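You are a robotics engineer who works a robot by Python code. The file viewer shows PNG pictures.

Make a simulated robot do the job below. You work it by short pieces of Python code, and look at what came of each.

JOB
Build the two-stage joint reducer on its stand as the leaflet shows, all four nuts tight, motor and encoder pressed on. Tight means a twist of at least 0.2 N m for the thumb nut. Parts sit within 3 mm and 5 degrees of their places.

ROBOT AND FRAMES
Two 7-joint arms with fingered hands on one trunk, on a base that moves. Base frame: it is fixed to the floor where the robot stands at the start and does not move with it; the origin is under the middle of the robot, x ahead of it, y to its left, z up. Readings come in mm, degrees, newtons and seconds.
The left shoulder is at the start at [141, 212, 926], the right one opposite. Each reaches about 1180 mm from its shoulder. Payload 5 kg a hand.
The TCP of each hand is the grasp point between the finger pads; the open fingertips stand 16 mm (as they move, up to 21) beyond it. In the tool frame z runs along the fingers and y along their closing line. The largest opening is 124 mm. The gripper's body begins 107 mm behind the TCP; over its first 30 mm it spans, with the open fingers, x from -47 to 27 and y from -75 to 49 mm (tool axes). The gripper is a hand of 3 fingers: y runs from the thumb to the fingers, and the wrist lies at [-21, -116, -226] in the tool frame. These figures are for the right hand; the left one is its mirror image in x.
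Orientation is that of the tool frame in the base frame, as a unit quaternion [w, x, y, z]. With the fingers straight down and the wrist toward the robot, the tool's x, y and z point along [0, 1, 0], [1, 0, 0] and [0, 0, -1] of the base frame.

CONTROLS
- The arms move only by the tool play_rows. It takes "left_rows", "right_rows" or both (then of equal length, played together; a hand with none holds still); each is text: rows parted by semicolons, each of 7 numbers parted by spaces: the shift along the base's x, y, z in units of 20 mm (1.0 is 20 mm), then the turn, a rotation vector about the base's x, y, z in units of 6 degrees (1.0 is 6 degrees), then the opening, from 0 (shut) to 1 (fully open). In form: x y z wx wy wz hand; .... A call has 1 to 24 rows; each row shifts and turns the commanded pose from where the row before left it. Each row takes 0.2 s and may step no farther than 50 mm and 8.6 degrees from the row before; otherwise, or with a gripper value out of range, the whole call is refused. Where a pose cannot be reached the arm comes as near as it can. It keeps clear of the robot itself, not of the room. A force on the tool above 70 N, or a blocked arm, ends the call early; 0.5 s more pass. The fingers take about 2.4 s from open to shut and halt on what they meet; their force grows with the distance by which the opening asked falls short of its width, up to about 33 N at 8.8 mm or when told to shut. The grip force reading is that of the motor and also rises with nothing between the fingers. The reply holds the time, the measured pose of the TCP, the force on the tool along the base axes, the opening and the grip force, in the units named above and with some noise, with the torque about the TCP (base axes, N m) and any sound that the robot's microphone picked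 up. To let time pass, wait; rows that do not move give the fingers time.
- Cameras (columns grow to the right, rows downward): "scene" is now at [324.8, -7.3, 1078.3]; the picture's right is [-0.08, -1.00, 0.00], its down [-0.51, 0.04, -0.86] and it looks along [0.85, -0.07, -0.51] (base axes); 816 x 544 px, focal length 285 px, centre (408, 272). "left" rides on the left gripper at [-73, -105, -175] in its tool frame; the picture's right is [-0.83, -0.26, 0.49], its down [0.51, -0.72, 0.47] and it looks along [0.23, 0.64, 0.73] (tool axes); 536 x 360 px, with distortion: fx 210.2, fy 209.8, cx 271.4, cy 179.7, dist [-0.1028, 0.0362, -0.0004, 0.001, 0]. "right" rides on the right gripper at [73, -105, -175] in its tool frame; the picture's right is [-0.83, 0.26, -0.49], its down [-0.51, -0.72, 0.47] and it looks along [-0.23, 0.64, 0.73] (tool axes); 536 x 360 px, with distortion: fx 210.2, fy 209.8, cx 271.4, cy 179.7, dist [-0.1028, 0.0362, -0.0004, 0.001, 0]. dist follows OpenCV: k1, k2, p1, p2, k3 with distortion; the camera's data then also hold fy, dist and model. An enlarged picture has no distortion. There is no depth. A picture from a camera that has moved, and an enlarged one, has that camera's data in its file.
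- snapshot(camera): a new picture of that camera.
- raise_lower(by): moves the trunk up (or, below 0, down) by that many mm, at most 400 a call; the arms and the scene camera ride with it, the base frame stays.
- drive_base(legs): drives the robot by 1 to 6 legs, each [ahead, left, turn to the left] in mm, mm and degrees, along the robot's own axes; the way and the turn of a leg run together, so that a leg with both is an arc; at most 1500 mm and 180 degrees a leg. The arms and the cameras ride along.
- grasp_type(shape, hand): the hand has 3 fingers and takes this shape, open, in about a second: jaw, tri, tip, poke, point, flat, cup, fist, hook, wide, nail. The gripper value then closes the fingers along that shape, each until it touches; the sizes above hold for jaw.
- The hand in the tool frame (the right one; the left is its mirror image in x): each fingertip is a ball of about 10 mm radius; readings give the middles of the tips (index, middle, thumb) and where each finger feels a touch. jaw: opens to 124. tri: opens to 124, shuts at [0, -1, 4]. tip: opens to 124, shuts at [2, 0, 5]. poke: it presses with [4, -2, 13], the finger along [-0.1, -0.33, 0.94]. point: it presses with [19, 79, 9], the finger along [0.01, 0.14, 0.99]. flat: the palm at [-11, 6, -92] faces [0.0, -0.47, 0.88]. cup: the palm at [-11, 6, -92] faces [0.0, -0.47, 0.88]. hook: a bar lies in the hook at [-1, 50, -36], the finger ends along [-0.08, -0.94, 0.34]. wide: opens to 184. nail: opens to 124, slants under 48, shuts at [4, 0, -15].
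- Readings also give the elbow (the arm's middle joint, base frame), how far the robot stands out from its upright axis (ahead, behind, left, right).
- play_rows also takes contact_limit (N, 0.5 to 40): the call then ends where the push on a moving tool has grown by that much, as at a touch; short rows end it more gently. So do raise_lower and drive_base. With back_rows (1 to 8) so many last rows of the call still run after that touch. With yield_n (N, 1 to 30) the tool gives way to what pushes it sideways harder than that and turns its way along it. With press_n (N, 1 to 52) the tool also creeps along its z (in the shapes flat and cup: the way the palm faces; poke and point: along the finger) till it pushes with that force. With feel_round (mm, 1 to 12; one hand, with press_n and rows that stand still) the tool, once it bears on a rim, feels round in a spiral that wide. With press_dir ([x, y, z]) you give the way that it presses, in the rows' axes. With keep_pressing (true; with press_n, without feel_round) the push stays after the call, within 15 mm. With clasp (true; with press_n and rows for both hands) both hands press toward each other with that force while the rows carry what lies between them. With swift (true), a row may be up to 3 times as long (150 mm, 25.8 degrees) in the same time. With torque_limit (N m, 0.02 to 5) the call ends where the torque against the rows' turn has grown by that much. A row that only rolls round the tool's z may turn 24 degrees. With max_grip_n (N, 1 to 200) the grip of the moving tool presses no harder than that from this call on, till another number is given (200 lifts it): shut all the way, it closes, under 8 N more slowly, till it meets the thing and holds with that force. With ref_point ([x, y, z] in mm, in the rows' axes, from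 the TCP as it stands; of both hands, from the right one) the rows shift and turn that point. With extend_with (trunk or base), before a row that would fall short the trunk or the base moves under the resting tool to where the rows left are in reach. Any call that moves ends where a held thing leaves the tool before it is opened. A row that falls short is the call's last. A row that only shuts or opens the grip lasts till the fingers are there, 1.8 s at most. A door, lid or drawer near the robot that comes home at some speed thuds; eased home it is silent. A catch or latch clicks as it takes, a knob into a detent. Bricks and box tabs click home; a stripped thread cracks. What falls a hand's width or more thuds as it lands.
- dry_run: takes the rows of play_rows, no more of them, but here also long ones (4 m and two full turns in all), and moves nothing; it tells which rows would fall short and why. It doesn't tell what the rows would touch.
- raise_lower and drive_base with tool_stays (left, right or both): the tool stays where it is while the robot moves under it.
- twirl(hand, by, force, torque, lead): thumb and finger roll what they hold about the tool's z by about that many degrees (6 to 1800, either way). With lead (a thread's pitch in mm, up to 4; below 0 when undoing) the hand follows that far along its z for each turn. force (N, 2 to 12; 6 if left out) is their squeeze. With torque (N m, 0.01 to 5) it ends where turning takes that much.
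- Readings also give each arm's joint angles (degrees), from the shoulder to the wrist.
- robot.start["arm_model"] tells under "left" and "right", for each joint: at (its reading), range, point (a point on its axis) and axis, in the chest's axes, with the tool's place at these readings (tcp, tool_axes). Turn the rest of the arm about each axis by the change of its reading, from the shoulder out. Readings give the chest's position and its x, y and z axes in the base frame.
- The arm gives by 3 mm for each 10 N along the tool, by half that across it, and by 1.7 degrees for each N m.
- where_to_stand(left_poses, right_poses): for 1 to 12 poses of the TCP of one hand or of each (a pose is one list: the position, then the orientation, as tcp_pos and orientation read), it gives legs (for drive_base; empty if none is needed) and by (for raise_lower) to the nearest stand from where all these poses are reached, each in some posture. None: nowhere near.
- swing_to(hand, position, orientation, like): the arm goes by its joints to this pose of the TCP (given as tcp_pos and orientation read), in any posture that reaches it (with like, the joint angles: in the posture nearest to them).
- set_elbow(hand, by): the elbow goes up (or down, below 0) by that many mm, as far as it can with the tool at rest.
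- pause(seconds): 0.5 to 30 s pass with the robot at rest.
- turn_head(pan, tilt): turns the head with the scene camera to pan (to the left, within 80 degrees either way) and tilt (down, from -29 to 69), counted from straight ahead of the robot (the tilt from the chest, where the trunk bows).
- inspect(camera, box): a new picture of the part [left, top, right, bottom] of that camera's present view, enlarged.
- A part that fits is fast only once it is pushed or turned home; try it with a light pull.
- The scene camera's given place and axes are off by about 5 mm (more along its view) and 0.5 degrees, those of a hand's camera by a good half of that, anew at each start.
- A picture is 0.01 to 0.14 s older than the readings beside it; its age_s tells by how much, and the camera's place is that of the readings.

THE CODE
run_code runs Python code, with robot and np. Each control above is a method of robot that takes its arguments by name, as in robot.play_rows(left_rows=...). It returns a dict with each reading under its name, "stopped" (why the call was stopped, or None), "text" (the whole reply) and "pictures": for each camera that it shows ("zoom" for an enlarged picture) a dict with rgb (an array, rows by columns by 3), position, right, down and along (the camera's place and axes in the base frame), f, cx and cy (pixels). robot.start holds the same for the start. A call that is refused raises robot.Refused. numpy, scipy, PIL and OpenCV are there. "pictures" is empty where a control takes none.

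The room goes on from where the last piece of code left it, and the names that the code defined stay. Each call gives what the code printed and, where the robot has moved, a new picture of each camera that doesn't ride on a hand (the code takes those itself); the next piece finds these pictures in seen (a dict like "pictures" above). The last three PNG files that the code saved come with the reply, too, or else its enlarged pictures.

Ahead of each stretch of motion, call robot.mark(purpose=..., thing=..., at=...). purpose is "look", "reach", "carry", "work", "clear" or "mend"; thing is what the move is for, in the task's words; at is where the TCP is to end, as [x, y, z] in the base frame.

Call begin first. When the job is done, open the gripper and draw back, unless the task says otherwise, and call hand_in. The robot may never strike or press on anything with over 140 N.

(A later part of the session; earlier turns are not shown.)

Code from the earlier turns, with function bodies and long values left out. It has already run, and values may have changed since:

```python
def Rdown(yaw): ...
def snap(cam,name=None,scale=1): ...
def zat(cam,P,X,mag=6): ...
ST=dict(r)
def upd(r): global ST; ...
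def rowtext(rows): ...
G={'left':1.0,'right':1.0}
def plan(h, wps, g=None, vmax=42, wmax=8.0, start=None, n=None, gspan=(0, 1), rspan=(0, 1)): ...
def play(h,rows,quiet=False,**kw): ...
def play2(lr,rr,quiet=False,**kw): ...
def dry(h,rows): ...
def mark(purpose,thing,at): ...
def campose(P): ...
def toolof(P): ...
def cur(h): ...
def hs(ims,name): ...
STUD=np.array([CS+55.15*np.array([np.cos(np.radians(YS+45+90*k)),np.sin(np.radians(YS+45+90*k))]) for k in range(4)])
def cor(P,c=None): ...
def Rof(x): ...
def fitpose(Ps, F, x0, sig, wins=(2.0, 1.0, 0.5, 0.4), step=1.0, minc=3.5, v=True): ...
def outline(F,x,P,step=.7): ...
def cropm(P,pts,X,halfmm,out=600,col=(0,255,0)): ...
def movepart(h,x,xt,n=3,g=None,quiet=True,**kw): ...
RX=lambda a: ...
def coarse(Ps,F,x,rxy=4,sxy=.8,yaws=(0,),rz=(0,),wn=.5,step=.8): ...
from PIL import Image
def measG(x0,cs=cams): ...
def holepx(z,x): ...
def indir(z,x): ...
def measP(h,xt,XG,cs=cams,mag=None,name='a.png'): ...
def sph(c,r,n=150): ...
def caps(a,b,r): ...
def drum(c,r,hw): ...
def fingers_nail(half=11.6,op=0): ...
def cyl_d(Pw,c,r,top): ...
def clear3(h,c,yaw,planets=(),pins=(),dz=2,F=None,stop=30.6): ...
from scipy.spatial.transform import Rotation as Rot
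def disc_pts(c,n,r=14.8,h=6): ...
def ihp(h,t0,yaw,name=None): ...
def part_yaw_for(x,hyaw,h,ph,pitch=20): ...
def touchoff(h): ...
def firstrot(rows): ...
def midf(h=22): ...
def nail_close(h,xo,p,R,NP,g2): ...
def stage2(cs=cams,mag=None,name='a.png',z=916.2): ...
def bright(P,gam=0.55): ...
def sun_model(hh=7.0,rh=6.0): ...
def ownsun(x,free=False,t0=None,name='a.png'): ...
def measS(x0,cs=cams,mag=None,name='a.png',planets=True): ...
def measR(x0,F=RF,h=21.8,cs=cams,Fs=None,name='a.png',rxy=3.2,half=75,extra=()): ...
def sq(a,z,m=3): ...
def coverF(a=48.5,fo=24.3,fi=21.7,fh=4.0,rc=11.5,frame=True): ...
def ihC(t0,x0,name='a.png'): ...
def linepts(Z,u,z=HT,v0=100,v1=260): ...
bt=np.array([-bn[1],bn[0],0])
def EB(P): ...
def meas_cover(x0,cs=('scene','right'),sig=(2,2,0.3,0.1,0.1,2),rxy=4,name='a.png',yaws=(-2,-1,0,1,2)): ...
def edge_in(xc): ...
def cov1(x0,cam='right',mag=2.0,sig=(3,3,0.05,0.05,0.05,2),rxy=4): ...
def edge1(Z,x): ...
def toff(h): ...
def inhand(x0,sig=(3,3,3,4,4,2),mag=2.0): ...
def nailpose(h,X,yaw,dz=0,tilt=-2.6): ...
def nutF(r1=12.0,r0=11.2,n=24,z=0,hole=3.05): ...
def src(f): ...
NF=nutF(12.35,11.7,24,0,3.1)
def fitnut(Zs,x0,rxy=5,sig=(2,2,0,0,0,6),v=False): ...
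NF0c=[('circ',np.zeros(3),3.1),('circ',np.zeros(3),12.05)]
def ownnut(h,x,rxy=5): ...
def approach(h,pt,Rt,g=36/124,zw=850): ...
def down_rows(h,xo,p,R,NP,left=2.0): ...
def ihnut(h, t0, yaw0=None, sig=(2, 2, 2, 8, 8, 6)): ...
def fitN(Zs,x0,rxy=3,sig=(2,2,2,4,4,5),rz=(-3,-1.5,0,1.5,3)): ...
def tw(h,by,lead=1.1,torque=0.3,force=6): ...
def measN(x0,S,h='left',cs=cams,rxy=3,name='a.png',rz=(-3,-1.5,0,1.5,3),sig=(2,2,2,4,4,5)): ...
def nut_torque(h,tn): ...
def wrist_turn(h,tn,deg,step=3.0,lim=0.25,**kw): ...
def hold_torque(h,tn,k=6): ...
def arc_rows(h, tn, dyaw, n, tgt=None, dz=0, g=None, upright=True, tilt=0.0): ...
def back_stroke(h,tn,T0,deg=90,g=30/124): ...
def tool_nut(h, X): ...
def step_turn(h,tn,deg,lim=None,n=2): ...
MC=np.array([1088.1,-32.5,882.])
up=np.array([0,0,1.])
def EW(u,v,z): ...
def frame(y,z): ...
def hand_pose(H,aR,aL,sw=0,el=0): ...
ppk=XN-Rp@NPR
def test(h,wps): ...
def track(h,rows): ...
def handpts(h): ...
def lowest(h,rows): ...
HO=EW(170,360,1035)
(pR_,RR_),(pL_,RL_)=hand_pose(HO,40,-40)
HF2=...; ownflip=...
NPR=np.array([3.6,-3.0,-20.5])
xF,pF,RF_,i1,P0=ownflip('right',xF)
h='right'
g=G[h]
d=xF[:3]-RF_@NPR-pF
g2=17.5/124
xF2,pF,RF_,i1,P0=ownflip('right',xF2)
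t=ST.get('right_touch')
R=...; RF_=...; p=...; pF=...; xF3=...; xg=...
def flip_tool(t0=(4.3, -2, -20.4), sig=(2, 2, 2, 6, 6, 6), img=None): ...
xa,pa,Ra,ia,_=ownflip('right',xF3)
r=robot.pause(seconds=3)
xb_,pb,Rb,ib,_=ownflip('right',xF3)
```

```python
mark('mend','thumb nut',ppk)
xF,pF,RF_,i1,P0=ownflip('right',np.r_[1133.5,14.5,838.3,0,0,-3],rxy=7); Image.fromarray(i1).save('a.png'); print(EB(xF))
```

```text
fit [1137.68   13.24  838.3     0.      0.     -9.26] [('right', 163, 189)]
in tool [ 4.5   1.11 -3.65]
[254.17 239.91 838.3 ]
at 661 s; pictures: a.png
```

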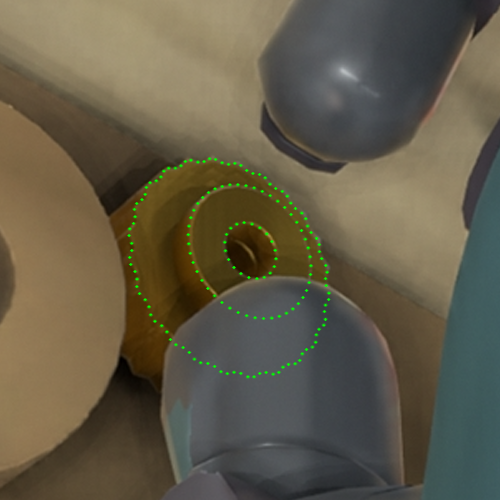

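```python
h='right'; g=36/124; d=xF[:3]-RF_@NPR-pF; print(d)
rows=np.array([[d[0]/20*0.9,d[1]/20*0.9,0,0,0,0,g],[0,0,0,0,0,0,g],[0,0,(d[2]+2.5)/40,0,0,0,g],[0,0,(d[2]+2.5)/40,0,0,0,g]])
r=play(h,rows,contact_limit=2.5,quiet=True)
xF,pF,RF_,i1,P0=ownflip('right',xF)
d=xF[:3]-RF_@NPR-pF; print(d)
play(h,[[d[0]/20*0.6,d[1]/20*0.6,-0.08,0,0,0,g]],quiet=True)
play(h,[[0,0,-0.05,0,0,0,g],[0,0,0,0,0,0,g],[0,0,0,0,0,0,g]],press_n=3.5,quiet=True); touchoff(h); print(ST['right_tcp_pos'],ST['right_mean force'])
p,R=cur(h); xg=xF.copy(); xg[2]=(p+R@NPR)[2]
xF2,pF,RF_,i1,P0=ownflip('right',xg); Image.fromarray(i1).save('a.png')
```

```text
[  4.84  -1.01 -16.65]
  fit [1138.92   12.25  838.3     0.      0.     -9.81] [('right', 207, 254)]
in tool [  2.95  -1.99 -16.42]
[ 0.87 -1.05 -4.03]
touch-tip idx None thumb [-0.4 -0.3 10.4] gf 0.0 w 36.3 tips [  4.   27.5 -14.5] [  3.3 -28.4 -16.6]
[1138.6, 7.7, 817.4] [-0.52, -0.09, 3.05]
  fit [1137.22   13.74  838.09    0.      0.     -8.94] [('right', 205, 252)]
in tool [  2.94  -3.14 -20.51]
at 665 s; pictures: scene, a.png
```

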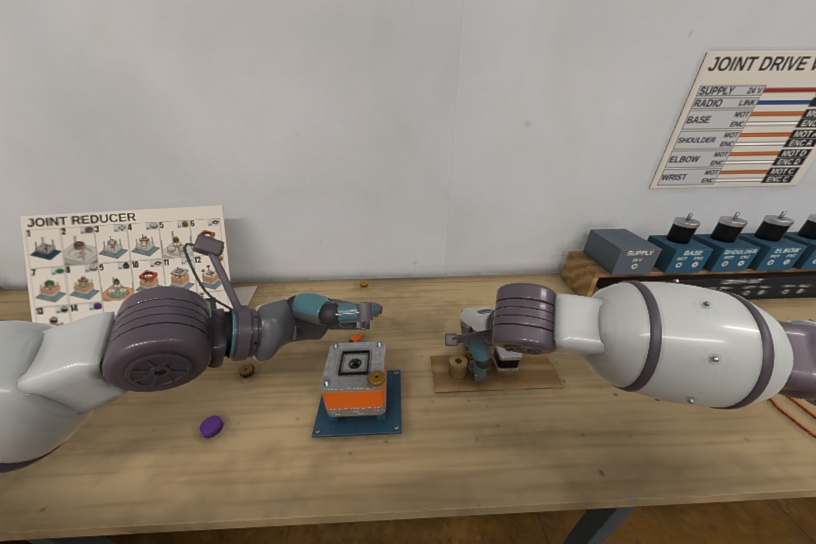

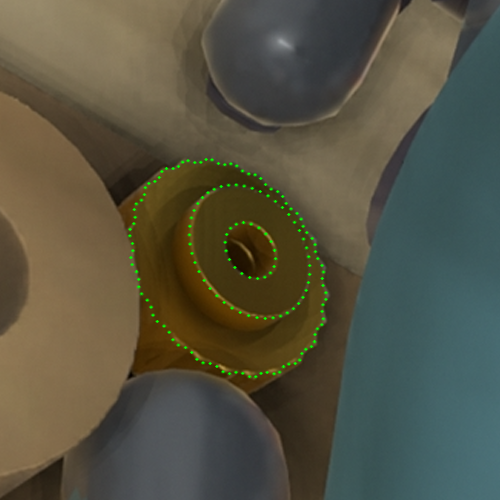

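```python
g2=12.5/124
r=play(h,[[0,0,0,0,0,0,g2]]*4,press_n=3.5,max_grip_n=10,quiet=True); touchoff(h)
xF2,pF,RF_,i1,P0=ownflip('right',xF2)
r=play(h,np.array([[0,0,z/20,0,0,0,g2] for z in (0.8,0.8,0.8,0.8,0.8,1.5,2.5,0,0)])); touchoff(h)
p,R=cur(h); xg=xF2.copy(); xg[:3]=p+R@NPR
xF3,pF,RF_,i2,P0=ownflip('right',xg); hs([i1,i2],'a.png')
```

```text
touch-tip idx [-0.6 -6.5  5.4] thumb [0.3 8.1 3.2] gf 10.1 w 18.6 tips [  4.7  17.3 -15.7] [  3.1 -21.9 -16.8]
  fit [1138.64   12.3   838.09    0.      0.    -10.98] [('right', 179, 215)]
in tool [  2.53  -1.74 -19.7 ]
t 668.2 stop: None | pos [1138.9    6.9  825.3] yaw -22.0 z [0.04, -0.016, -0.999] F [-0.1, 0.5, -1.5] T [0.03, 0.01, 0.03] w 16.0 gf 10.2
   tips [[5.0, 15.4, -14.6], [-13.3, -3.7, -70.7], [2.6, -21.9, -15.7]] joints [105.9, 56.8, -82.5, 127.8, 39.6, -79.0, 76.3]
   > left_mean force: [-0.12, -0.41, -0.22]
   > right_mean force: [0.21, -0.14, -0.28]
   > right_touch: [[2.7, 9.8, -7.6], -, [3.8, -15.1, -8.8]]
   > right joints allow a turn about the tool's z of: [90.0, -240.0]
touch-tip idx [-2.3 -5.6  7. ] thumb [1.2 6.8 6.9] gf 10.2 w 16.0 tips [  5.   15.4 -14.6] [  2.6 -21.9 -15.7]
  fit [1135.58   16.19  844.63    0.      0.    -15.72] [('right', 132, 193)]
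in tool [  4.33  -6.49 -20.65]
at 668 s; pictures: scene, a.png
```

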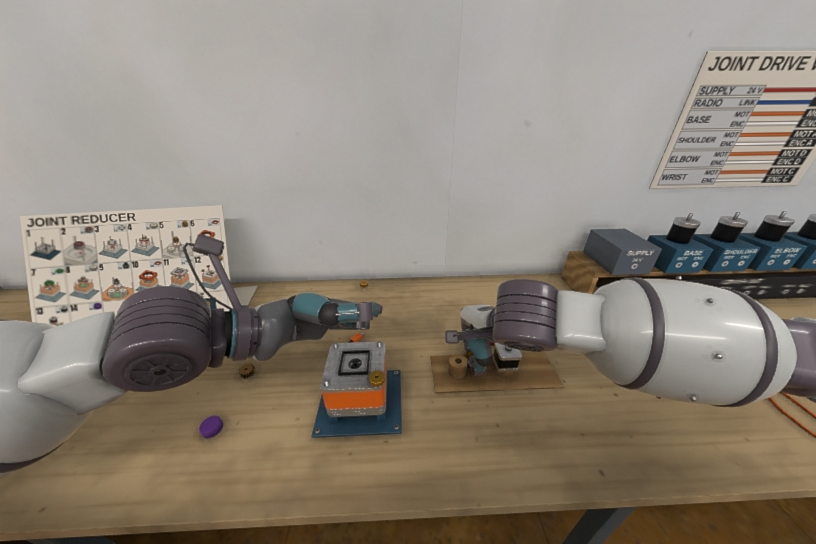

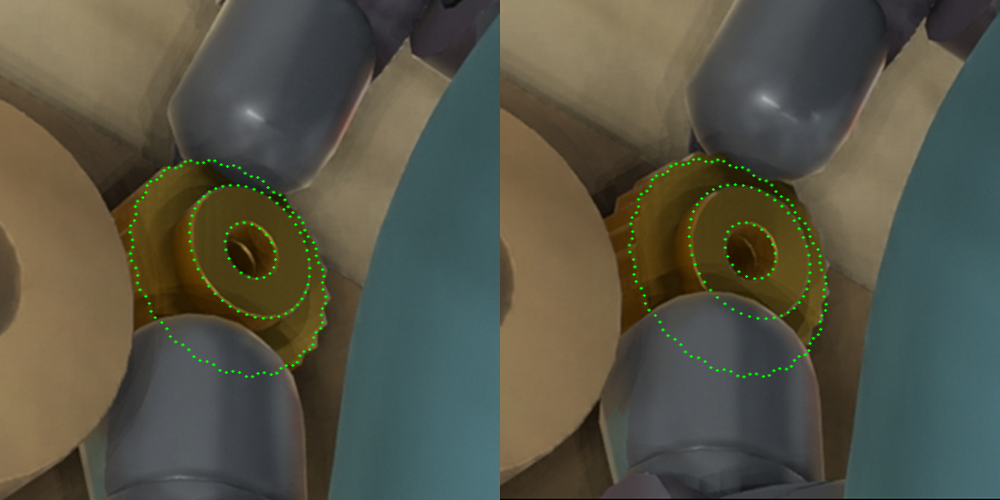

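```python
HF3=HF2+[('circ',np.array([0,0,-12.4]),12.1,'front')]
def flipfull(x0,img=True):
    P0=snap('right'); z=zat('right',P0,x0[:3],6); p,R=toolof(P0)
    F0_=[('circ',np.zeros(3),3.1),('circ',np.zeros(3),7.4),('circ',np.array([0,0,-4.]),12.05)]
    x=coarse([z],F0_,np.array(x0,float),rxy=3,sxy=0.6)
    x=fitpose([z],F0_,x,(3,3,3,10,10,0),wins=(1.5,1.0,0.6,0.4),step=0.5,v=False)
    x=coarse([z],HF2,x,rxy=0.3,sxy=0.3,yaws=np.arange(-7,8,1.0),wn=0.25,step=0.5)
    x=fitpose([z],HF3,x,(3,3,3,10,10,6),wins=(0.8,0.5,0.35),step=0.5)
    print('in tool',R.T@(x[:3]-p),'axis in tool (deg)',np.degrees((R.T@Rof(x)[:,2])[:2]))
    return x,p,R,cropm(z,outline(HF3,x,z,1),x[:3],26,500)
p,R=cur('right'); xg=np.r_[p+R@np.array([2.8,-4,-17.2]),0,0,0]
xa,pa,Ra,ia=flipfull(xg)
r=robot.pause(seconds=3); upd(r); touchoff('right')
xb_,pb,Rb,ib=flipfull(xa); hs([ia,ib],'a.png')
```

```text
fit [1136.72   14.3   841.95   -1.86   -8.75    4.04] [('right', 192, 222)]
in tool [  3.    -4.84 -17.9 ] axis in tool (deg) [-1.47 -6.29]
touch-tip idx [-1.6 -5.7  6.3] thumb [1.1 7.  7.8] gf 10.5 w 16.0 tips [  5.   15.4 -14.6] [  2.6 -21.9 -15.7]
  fit [1136.69   14.41  841.72   -1.93   -8.75    4.38] [('right', 207, 230)]
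in tool [  2.97  -4.85 -17.8 ] axis in tool (deg) [-1.4  -6.32]
at 671 s; pictures: scene, a.png
```

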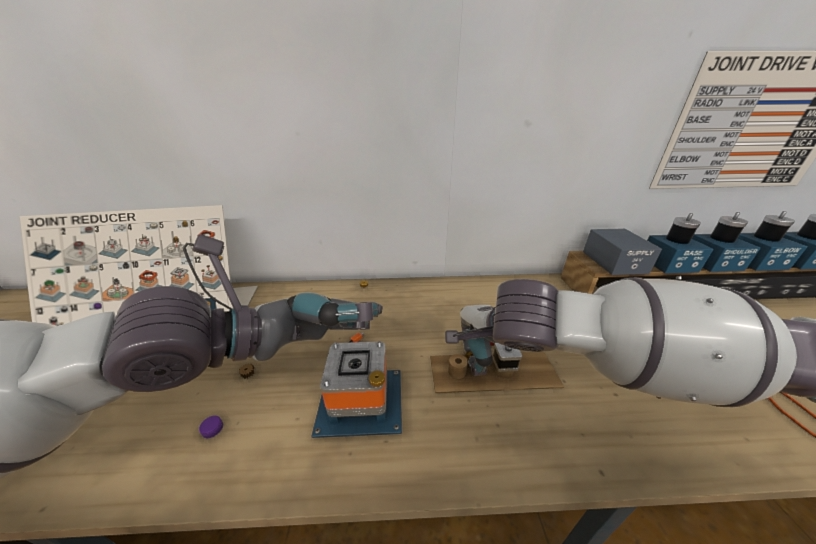

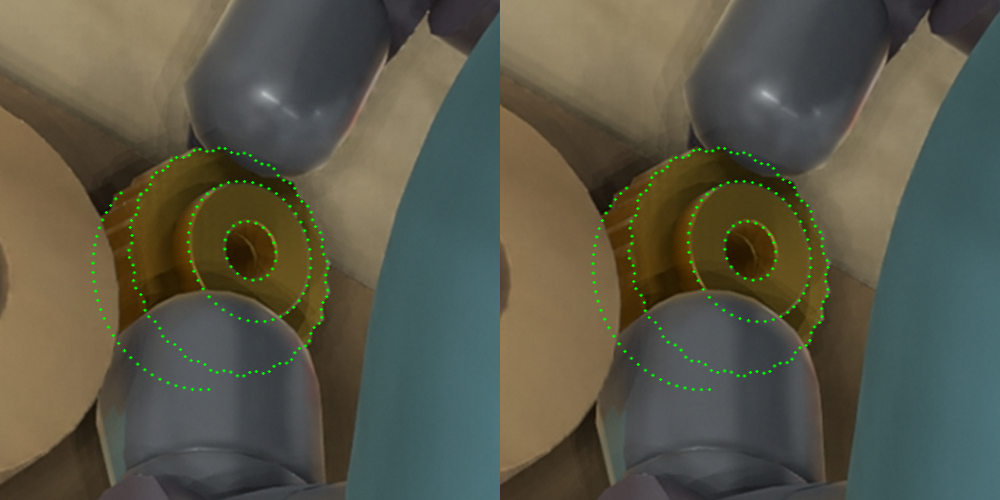

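```python
tF=Rb.T@(xb_[:3]-pb); aF=Rb.T@Rof(xb_)[:,2]; faceT=tF-12.4*aF; print(faceT,aF)
p,R=cur('right')
# right hand so that the nut's flat face is at HO and its axis lies along the bench
(_,RR0),(pL_,RL_)=hand_pose(HO,40,-40)
a0=RR0@(-aF); w=np.cross(a0,bt); Rfix=Rot.from_rotvec(w/np.linalg.norm(w)*np.arcsin(np.linalg.norm(w))).as_matrix()
RR_=Rfix@RR0; pR_=HO-RR_@faceT
rr=plan('right',[(p+[0,0,30],None),(p+[-3,3,80],None),(pR_+[10,-35,-45],None),(pR_,RR_)],n=24,rspan=(0.24,1))
print(np.linalg.norm(rr[:,3:6],axis=1).max()*6,np.linalg.norm(rr[:,:3],axis=1).max()*20)
def clear_cyl(h,rows,c,r,top):
    HP=handpts(h); out=[]
    for p,R in track(h,rows):
        Pw=HP@R.T+p; dr=np.hypot(Pw[:,0]-c[0],Pw[:,1]-c[1])-r; dz=Pw[:,2]-top
        out.append(int(np.min(np.hypot(np.maximum(dr,0),np.maximum(dz,0)))))
    return out
print(lowest('right',rr)); print(clear_cyl('right',rr,MC,28,891))
print(dry('right',rr))
```

```text
[ 3.28 -3.48 -5.48] [-0.02 -0.11 -0.99]
6.779659374073055 18.04277693240558
[828, 832, 838, 847, 859, 874, 890, 902, 910, 916, 921, 925, 929, 933, 937, 941, 947, 954, 952, 940, 932, 926, 923, 922]
[2, 2, 2, 2, 10, 18, 18, 23, 30, 39, 50, 63, 74, 82, 90, 96, 93, 91, 92, 90, 86, 77, 72, 70]
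True
at 671 s; pictures: scene
```

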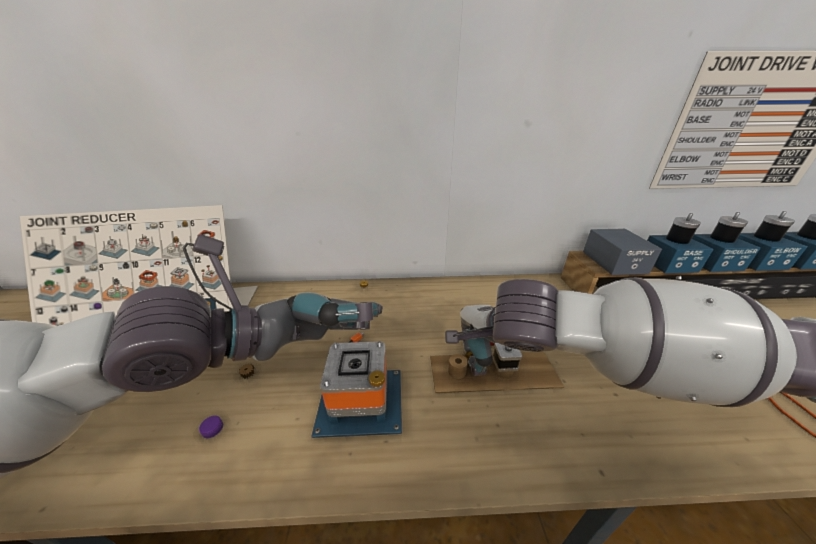

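```python
mark('carry','thumb nut',pR_)
r=play('right',rr); touchoff('right'); print(ST['right_elbow'])
Pl=snap('left'); Pr=snap('right'); Ps=snap('scene')
p,R=toolof(Pr); Xf=p+R@faceT; print(Xf,HO)
Zl=zat('left',Pl,Xf,4); Zr=zat('right',Pr,Xf,3); Zs=zat('scene',Ps,Xf+30*bt,5)
hs([Zl['rgb'],Zr['rgb']],'a.png'); Image.fromarray(Zs['rgb']).save('b.png')
```

```text
t 676.3 stop: None | pos [1109.5  158.5 1035.3] yaw -13.9 z [0.311, 0.946, -0.09] F [-0.2, 1.4, 0.1] T [0.0, -0.03, 0.02] w 15.9 gf 9.3
   tips [[5.0, 15.4, -14.6], [-13.3, -3.7, -70.7], [2.6, -21.9, -15.7]] joints [64.6, 60.1, -45.3, 127.0, 27.7, 13.6, 91.5]
   > right_touch: [[2.2, 10.4, -7.4], -, [3.4, -15.1, -7.3]]
   > right joints allow a turn about the tool's z of: [200.0, -340.0]
touch-tip idx [-2.8 -5.   7.2] thumb [0.8 6.8 8.4] gf 9.3 w 15.9 tips [  5.   15.4 -14.6] [  2.6 -21.9 -15.7]
[582.7, -259.7, 926.1]
[1103.61  155.67 1036.65] [1104.88  156.18 1035.  ]
at 676 s; pictures: scene, a.png, b.png
```

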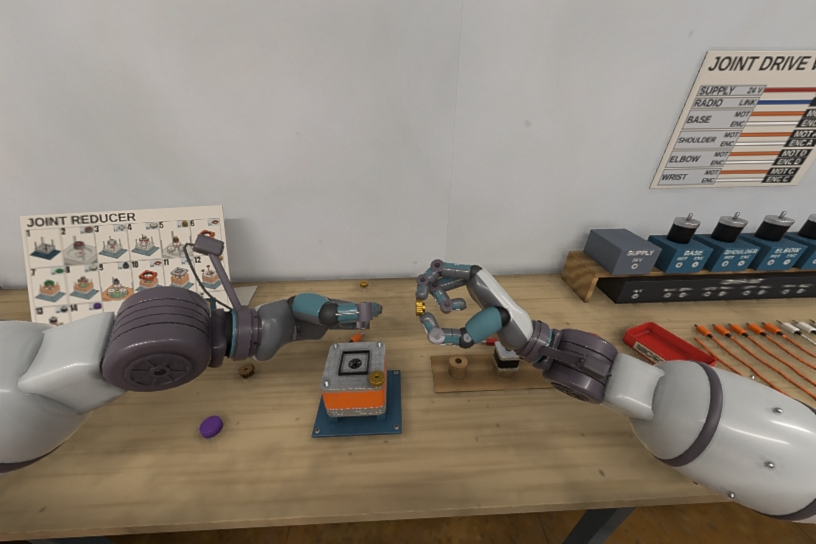

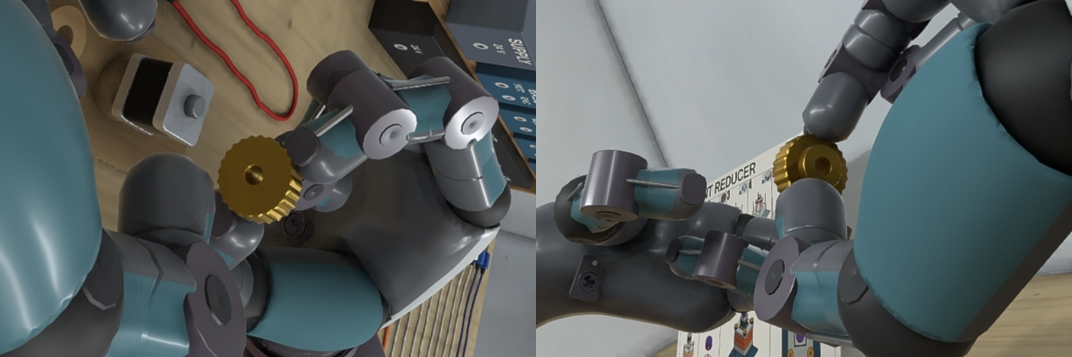

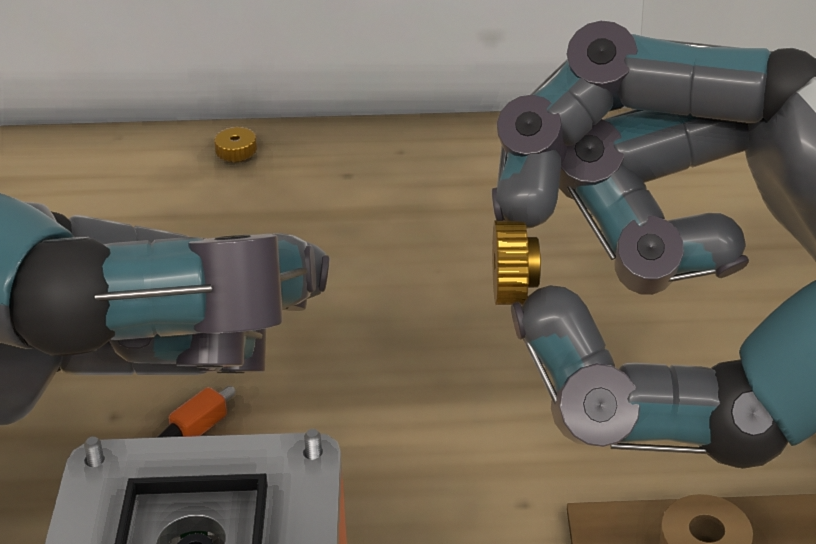

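```python
def in_frame(Z,D,o):
    Z2=dict(Z); Z2['dc']=None; Q=cor(Z2); pos=Q['position']
    Z2['dc']=np.r_[D@(pos-o)-pos,np.degrees(Rot.from_matrix(D).as_rotvec())]; return Z2
R00=Rdown(0)@RX(-2.0)
def nut_in_left(t0,sig=(3,3,3,8,8,6),rxy=5):
    P0=snap('left'); p,R=toolof(P0); X=p+R@t0; z=zat('left',P0,X,6)
    D=R00@R.T; Z2=in_frame(z,D,p); x0=np.r_[R00@t0,0,0,0]
    x=coarse([Z2],NF0c,x0,rxy=rxy,sxy=0.6); x=fitpose([Z2],NF0c,x,(3,3,3,6,6,0),wins=(1.2,0.8,0.5),step=0.5,v=False)
    x=coarse([Z2],NF,x,rxy=0.3,sxy=0.3,yaws=np.arange(-7,8,1.0),wn=0.25,step=0.5)
    x=fitpose([Z2],NF,x,sig,wins=(0.8,0.5,0.35),step=0.5)
    t=R00.T@x[:3]; a=R00.T@Rof(x)[:,2]; print('in left tool',t,'axis',np.degrees(a[:2]))
    return t,a,p,R,cropm(Z2,outline(NF,x,Z2,1),x[:3],26,544)
pl_,Rl_=toolof(Pl); t0=Rl_.T@(Xf-pl_); print(t0, np.degrees((Rl_.T@(R@(-aF)))[:2]))
t,a,pl_,Rl_,im=nut_in_left(t0); Image.fromarray(im).save('a.png')
```

```text
[-4.32 -6.21 48.93] [-0.23  0.16]
  fit [ -5.32  -2.79 -45.3    1.61  -1.2   -1.05] [('left', 150, 176)]
in left tool [-2.79 -6.9  45.09] axis [-1.61  0.8 ]
at 676 s; pictures: a.png
```

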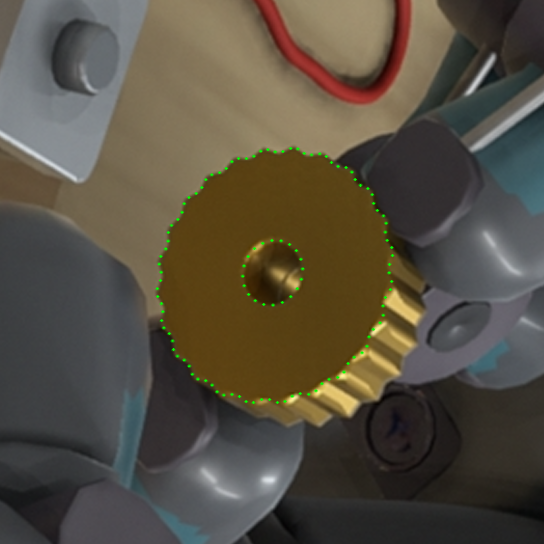

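```python
TH=np.array([-3.4,-2.6,-21.3])
tm=0.5*(t+np.array([-4.3,-6.2,48.9])); d=Rl_@(tm-TH-np.array([0,0,22])); print(d)
mark('reach','thumb nut',pl_+Rl_@(tm-TH))
rows=np.array([[*(d*f/20),0,0,0,36/124] for f in (0.15,0.3,0.3,0.17,0.08)])
print(robot.dry_run(left_rows=rowtext(np.vstack([rows,[[*(Rl_[:,2]*22/20),0,0,0,36/124]]])))['text'][:300])
r=play('left',rows); touchoff('right')
t,a,pl_,Rl_,im=nut_in_left(TH+[0,0,22])
Ps=snap('scene'); Zs=zat('scene',Ps,Xf+10*bt,6); hs([im,Zs['rgb']],'a.png')
```

```text
[-20.03 -41.83   2.73]
every row is in reach
left fingertips at the last pose, as now bent (base frame): [[1124.0, 142.0, 1018.0], [1106.0, 196.0, 1026.0], [1083.0, 161.0, 1053.0]]
t 677.8 stop: None | pos [1105.   159.5 1033.3] yaw -22.0 z [-0.374, -0.927, 0.001] F [-0.6, 0.0, -0.3] T [-0.04, 0.01, 0.04] w 35.7 gf 0.1
   tips [[-3.7, 27.5, -14.4], [12.9, -5.2, -56.8], [-2.1, -29.4, -15.9]] joints [94.8, 57.5, -64.9, 136.2, 59.7, -35.7, 144.9]
   > right_touch: [[2.8, 10.3, -8.0], -, [4.1, -14.4, -8.1]]
   > left joints allow a turn about the tool's z of: [360.0, -120.0]
touch-tip idx [-2.2 -5.1  6.6] thumb [1.5 7.5 7.6] gf 10.1 w 15.9 tips [  5.   15.4 -14.6] [  2.6 -21.9 -15.7]
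  fit [-2.38 -3.03 -0.7   2.01 -1.88 -0.86] [('left', 141, 157)]
in left tool [-3.03 -2.4   0.62] axis [-2.01  0.12]
at 678 s; pictures: scene, a.png
```

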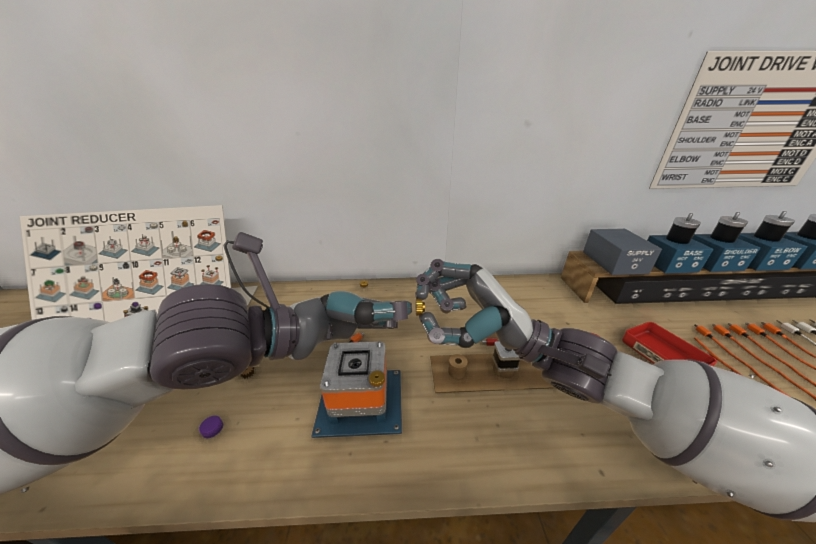

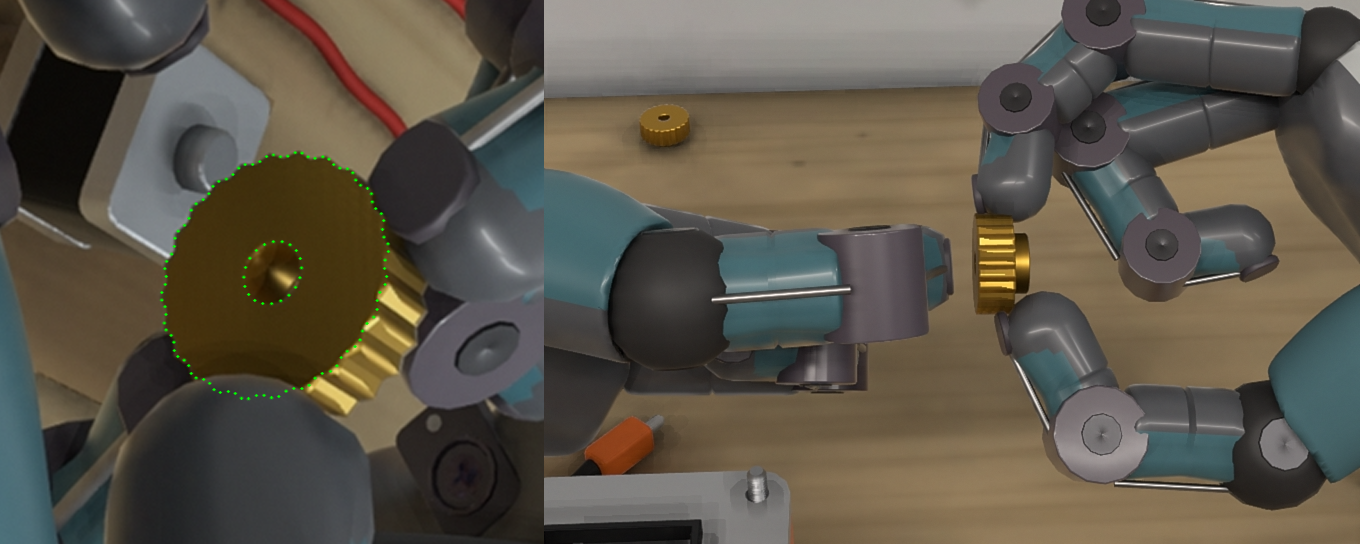

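```python
d=Rl_@(t-TH); d=d*1.0
rows=np.array([[*(d*f/20),0,0,0,36/124] for f in (0.25,0.3,0.25,0.2)])
r=play('left',rows,contact_limit=2.0); touchoff('right')
t,a,pl_,Rl_,im=nut_in_left(TH)
Ps=snap('scene'); Zs=zat('scene',Ps,Xf+10*bt,6); hs([im,Zs['rgb']],'a.png')
```

```text
t 679.2 stop: None | pos [1095.7  138.  1031.2] yaw -22.0 z [-0.374, -0.927, 0.001] F [-0.1, 0.7, -0.5] T [0.02, 0.01, -0.01] w 35.7 gf 0.0
   tips [[-3.7, 27.5, -14.4], [12.9, -5.2, -56.8], [-2.1, -29.4, -15.9]] joints [95.1, 54.1, -65.4, 136.0, 55.7, -37.9, 148.5]
   > right_touch: [[3.4, 9.6, -7.7], -, [4.0, -14.9, -7.4]]
   > left joints allow a turn about the tool's z of: [360.0, -120.0]
touch-tip idx [-1.6 -5.8  6.9] thumb [1.4 7.  8.3] gf 10.3 w 15.9 tips [  5.   15.4 -14.6] [  2.6 -21.9 -15.7]
  fit [-4.51 -4.63 22.88  0.77 -2.28 -1.45] [('left', 164, 175)]
in left tool [ -4.63  -3.7  -23.03] axis [-0.77 -0.28]
at 679 s; pictures: scene, a.png
```

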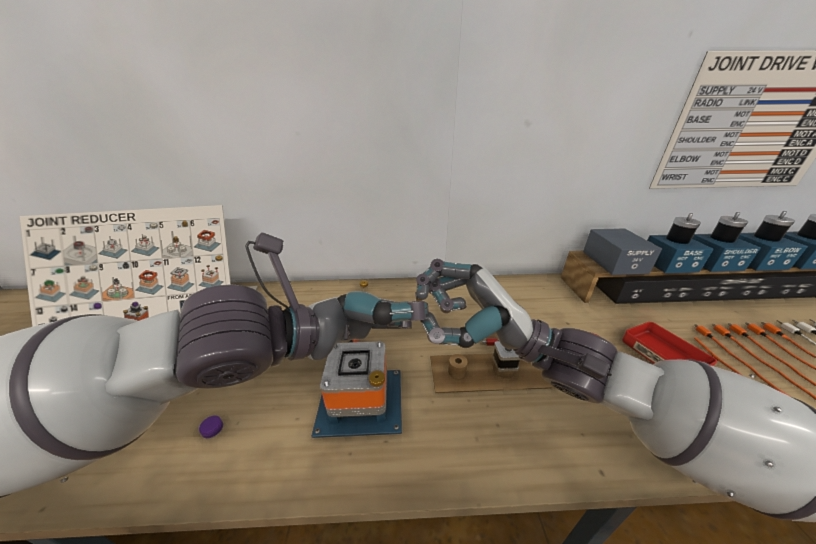

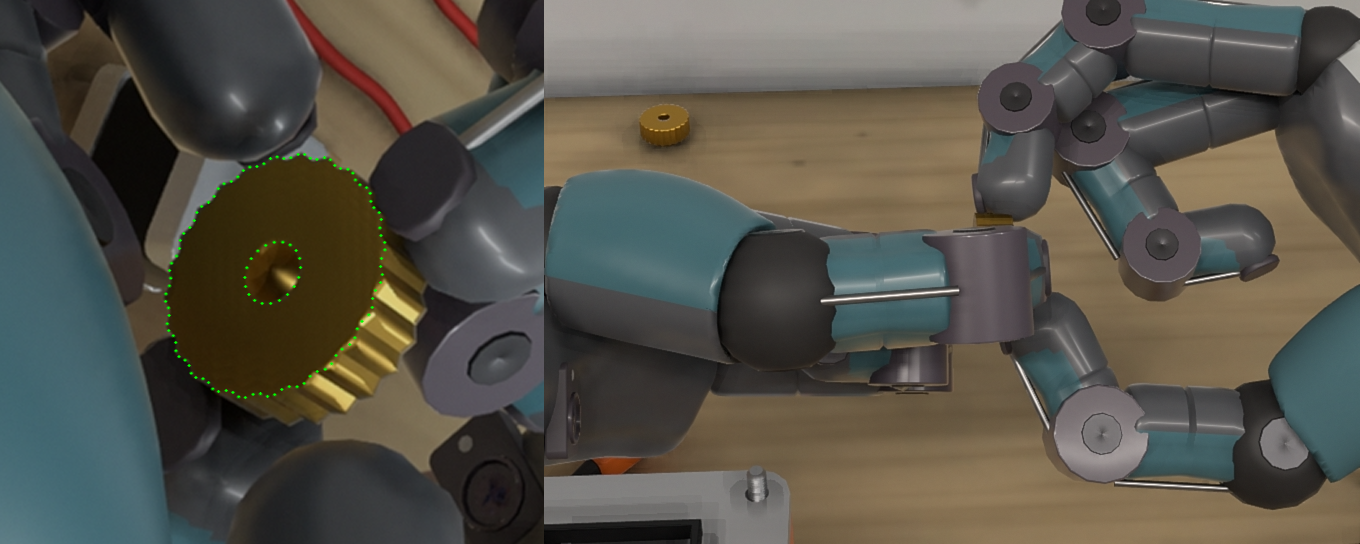

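```python
g2=17.3/124
r=play('left',np.array([[0,0,0,0,0,0,26/124],[0,0,0,0,0,0,g2],[0,0,0,0,0,0,g2]]),max_grip_n=200); touchoff('left'); touchoff('right')
t,a,pl_,Rl_,im=nut_in_left(t); Image.fromarray(im).save('a.png')
```

```text
t 681.3 stop: None | pos [1095.8  138.  1031.4] yaw -21.8 z [-0.37, -0.929, 0.001] F [-0.1, 0.0, 1.8] T [0.02, -0.01, 0.02] w 18.7 gf 10.0
   tips [[-5.4, 17.6, -15.4], [13.6, -3.4, -66.1], [-3.5, -21.4, -16.3]] joints [95.1, 54.1, -65.4, 136.1, 55.7, -37.9, 148.5]
   > left_mean force: [-0.42, -0.02, 0.35]
   > left_touch: [[-4.8, 12.4, -14.9], -, [-3.3, -13.5, -17.0]]
   > right_mean force: [0.26, 0.13, -0.28]
   > right_touch: [[2.5, 10.5, -7.7], -, [3.5, -14.2, -7.2]]
   > left joints allow a turn about the tool's z of: [360.0, -120.0]
touch-tip idx [ 0.6 -5.2  0.5] thumb [ 0.2  7.9 -0.7] gf 10.0 w 18.7 tips [ -5.4  17.6 -15.4] [ -3.5 -21.4 -16.3]
touch-tip idx [-2.5 -4.9  6.9] thumb [0.9 7.7 8.5] gf 9.9 w 15.4 tips [  5.   15.4 -14.6] [  2.6 -21.9 -15.7]
  fit [-4.1  -4.26 23.51  0.59 -0.18 -2.77] [('left', 132, 152)]
in left tool [ -4.26  -3.28 -23.64] axis [-0.59  1.82]
at 681 s; pictures: scene, a.png
```

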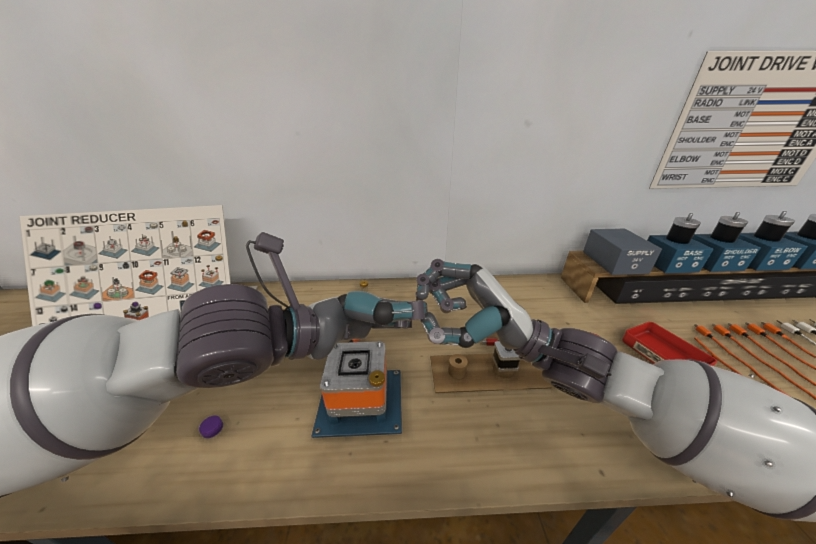

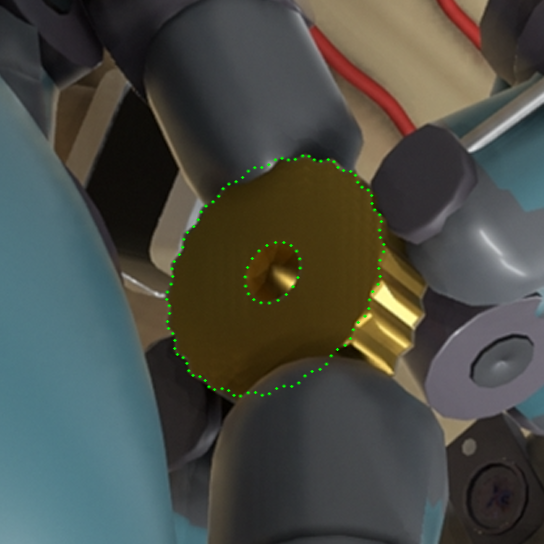

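```python
p,R=cur('right'); g=36/124; d=-bt*35
mark('clear','thumb nut',p+d)
rows=np.array([[0,0,0,0,0,0,g]]+[[*(d*f/20),0,0,0,g] for f in (0.15,0.35,0.5)])
r=play('right',rows,max_grip_n=200,quiet=True); touchoff('left')
t,a,pl_,Rl_,im=nut_in_left(t); Image.fromarray(im).save('a.png')
S2=np.r_[STUD[0],934.5]
def nut_target(h,t,a,X,yaw,tilt0=0.0):
    # tool pose that puts the nut's top centre at X with its axis upright
    R0=Rdown(yaw); a0=R0@a; w=np.cross(a0,up); n=np.linalg.norm(w)
    R=Rot.from_rotvec(w/max(n,1e-9)*np.arcsin(n)).as_matrix()@R0
    return np.array(X)-R@t,R
pt,Rt=nut_target('left',t,a,S2+[0,0,12.4+8],-67.2); print(pt,Rt[:,2])
lr=plan('left',[(pl_+[25,45,5],None),(pt+[-12,-18,45],None),(pt,Rt)],n=24,rspan=(0,0.85))
p2,R2=cur('right'); po=np.array([1250,40,950.]); Ro=Rdown(62)@RX(-2.6)
rr=plan('right',[(p2+[15,-50,0],None),(po+[-40,-10,35],None),(po,Ro)],n=24,rspan=(0.0,0.9))
print(np.linalg.norm(lr[:,3:6],axis=1).max()*6,np.linalg.norm(rr[:,3:6],axis=1).max()*6)
print(lowest('left',lr)); print(lowest('right',rr)); print(robot.dry_run(left_rows=rowtext(lr),right_rows=rowtext(rr))['text'][:300])
tl=track('left',lr); tr=track('right',rr); HL=handpts('left'); HR=handpts('right')
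print([int(np.min(np.linalg.norm((HL@a_[1].T+a_[0])[:,None]-(HR@b_[1].T+b_[0])[None],axis=2))) for a_,b_ in zip(tl,tr)])
```

```text
touch-tip idx [-0.2 -8.1  0.1] thumb [-0.2  8.5  0.4] gf 6.4 w 19.2 tips [ -5.2  19.1 -14.7] [ -2.8 -21.2 -16.4]
  fit [-3.35 -3.81 21.59  1.16 -1.49 -2.06] [('left', 145, 155)]
in left tool [ -3.81  -2.6  -21.69] axis [-1.16  0.51]
[1198.45  273.13  933.16] [-0.02 -0.02 -1.  ]
7.602367385575096 5.5679378949338565
[963, 966, 970, 976, 983, 990, 996, 1001, 1005, 1008, 1009, 1009, 1006, 1000, 994, 987, 980, 972, 962, 954, 947, 942, 939, 938]
[924, 929, 937, 949, 964, 982, 984, 985, 985, 985, 983, 981, 979, 977, 975, 974, 972, 971, 969, 964, 959, 955, 953, 952]
every row is in reach
left fingertips at the last pose, as now bent (base frame): [[1201.0, 255.0, 948.0], [1210.0, 283.0, 1003.0], [1188.0, 292.0, 948.0]]
right fingertips at the last pose, as now bent (base frame): [[1259.0, 65.0, 966.0], [1258.0, 28.0, 1007.0], [1233.0, 15.0, 965.0]]
[30, 35, 42, 52, 65, 79, 89, 96, 104, 111, 118, 117, 117, 116, 114, 111, 109, 108, 106, 107, 109, 111, 111, 112]
at 684 s; pictures: scene, a.png
```

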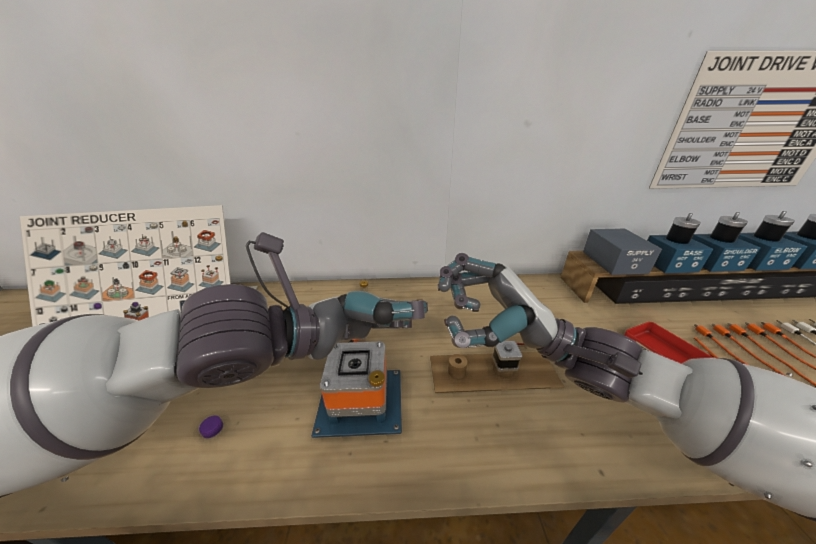

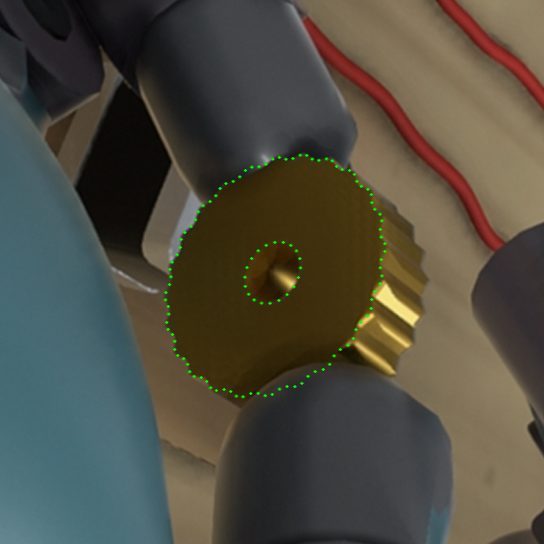

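```python
mark('carry','thumb nut',pt)
r=play2(lr,rr); touchoff('left')
xt=np.r_[S2[:2],934.5+20.4,0,0,0]
xn,tn=measN(xt,S2)
```

```text
t 688.7 stop: None | pos [1198.9  274.7  932.8] yaw -66.9 z [-0.009, -0.014, -1.0] F [0.3, 0.8, -1.2] T [-0.02, -0.02, 0.03] w 19.1 gf 6.7
   tips [[-5.2, 19.1, -14.7], [12.1, -2.7, -71.1], [-2.8, -21.2, -16.4]] joints [115.8, 57.0, -78.2, 124.8, 76.4, -61.4, 23.2]
   > left_touch: [[-5.2, 10.4, -15.1], -, [-2.4, -12.8, -16.0]]
   > left joints allow a turn about the tool's z of: [200.0, -140.0]
   > right joints allow a turn about the tool's z of: [20.0, -320.0]
t 688.7 stop: None | pos [1248.9   41.3  952.2] yaw 62.3 z [0.024, 0.039, -0.999] F [0.0, 0.2, -0.4] T [-0.02, 0.02, 0.01] w 35.5 gf 0.1
   tips [[4.3, 27.8, -14.0], [-13.1, -3.3, -57.7], [3.3, -29.4, -15.5]] joints [129.1, 45.9, -93.9, 93.3, -60.7, 58.2, 137.5]
   > left_touch: [[-5.2, 10.4, -15.1], -, [-2.4, -12.8, -16.0]]
   > left joints allow a turn about the tool's z of: [200.0, -140.0]
   > right joints allow a turn about the tool's z of: [20.0, -320.0]
touch-tip idx [ 0.  -8.7 -0.4] thumb [0.4 8.4 0.4] gf 6.7 w 19.1 tips [ -5.2  19.1 -14.7] [ -2.8 -21.2 -16.4]
  fit [1194.92  274.96  956.52    0.41   -1.61    5.93] [('scene', 107, 162), ('left', 134, 165), ('right', 97, 162)]
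screws [3, 3, 3] bottom [1195.26  275.05  944.23] off [1.01 0.64] in tool [ -2.53  -1.49 -22.96]
at 689 s; pictures: scene, a.png
```

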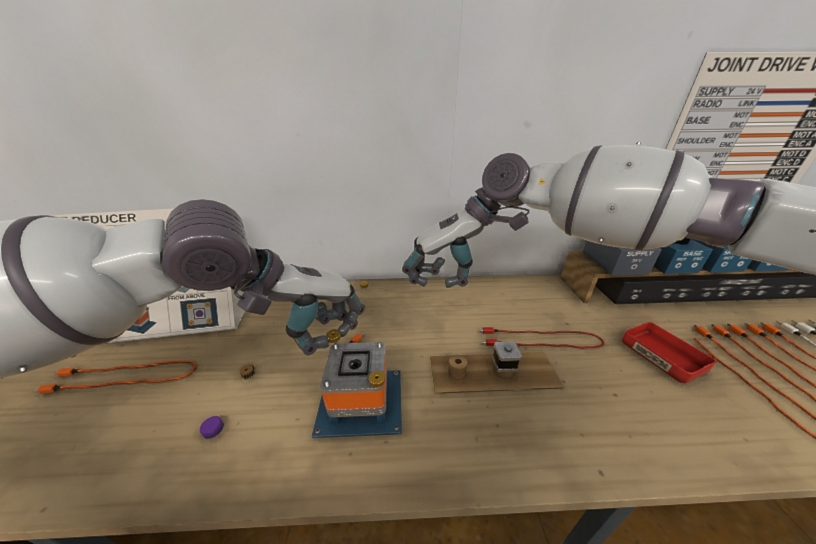

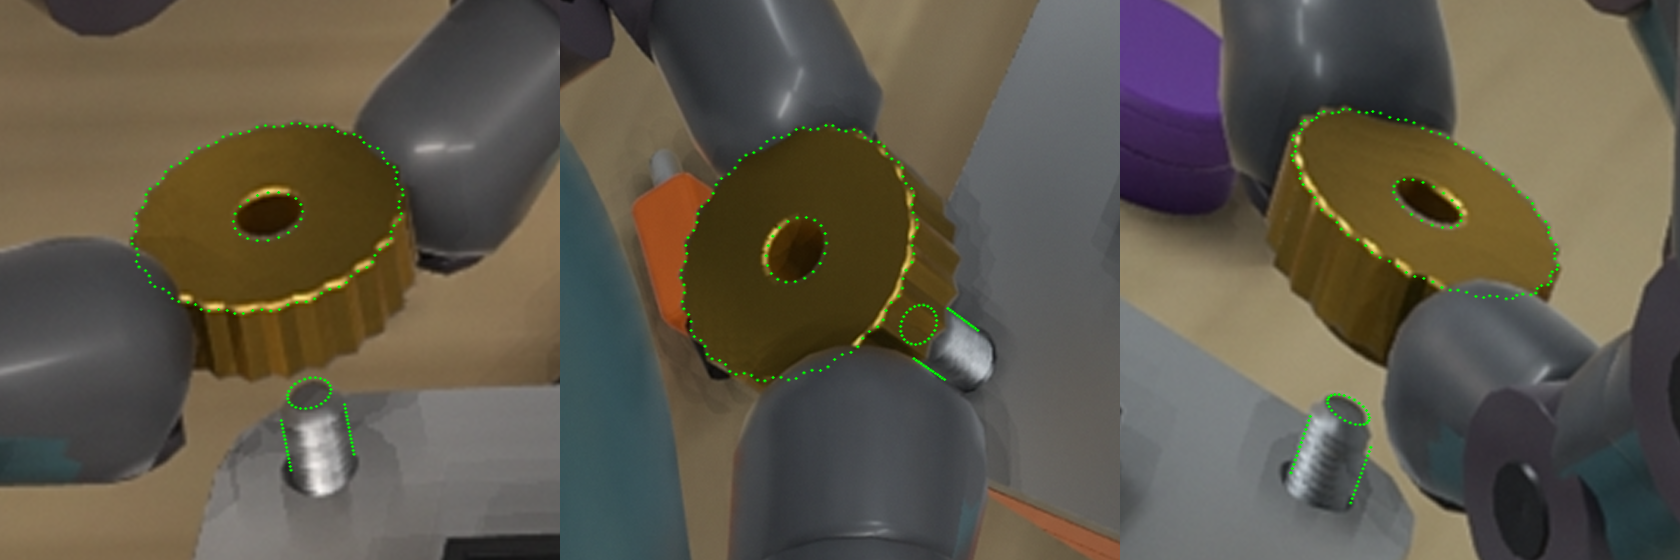

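```python
x0=xn.copy(); x0[3:5]*=0.8
xt=np.r_[S2[:2],934.5+12.4+2.0,0,0,xn[5]]
r=movepart('left',x0,xt,n=3)
xn,tn=measN(xt,S2)
```

```text
fit [1193.87  274.66  948.27    0.05   -0.19    5.82] [('scene', 118, 165), ('left', 134, 163), ('right', 105, 163)]
screws [3, 2, 3] bottom [1193.91  274.67  935.97] off [-0.35  0.27] in tool [ -2.17  -1.91 -23.62]
at 690 s; pictures: scene, a.png
```

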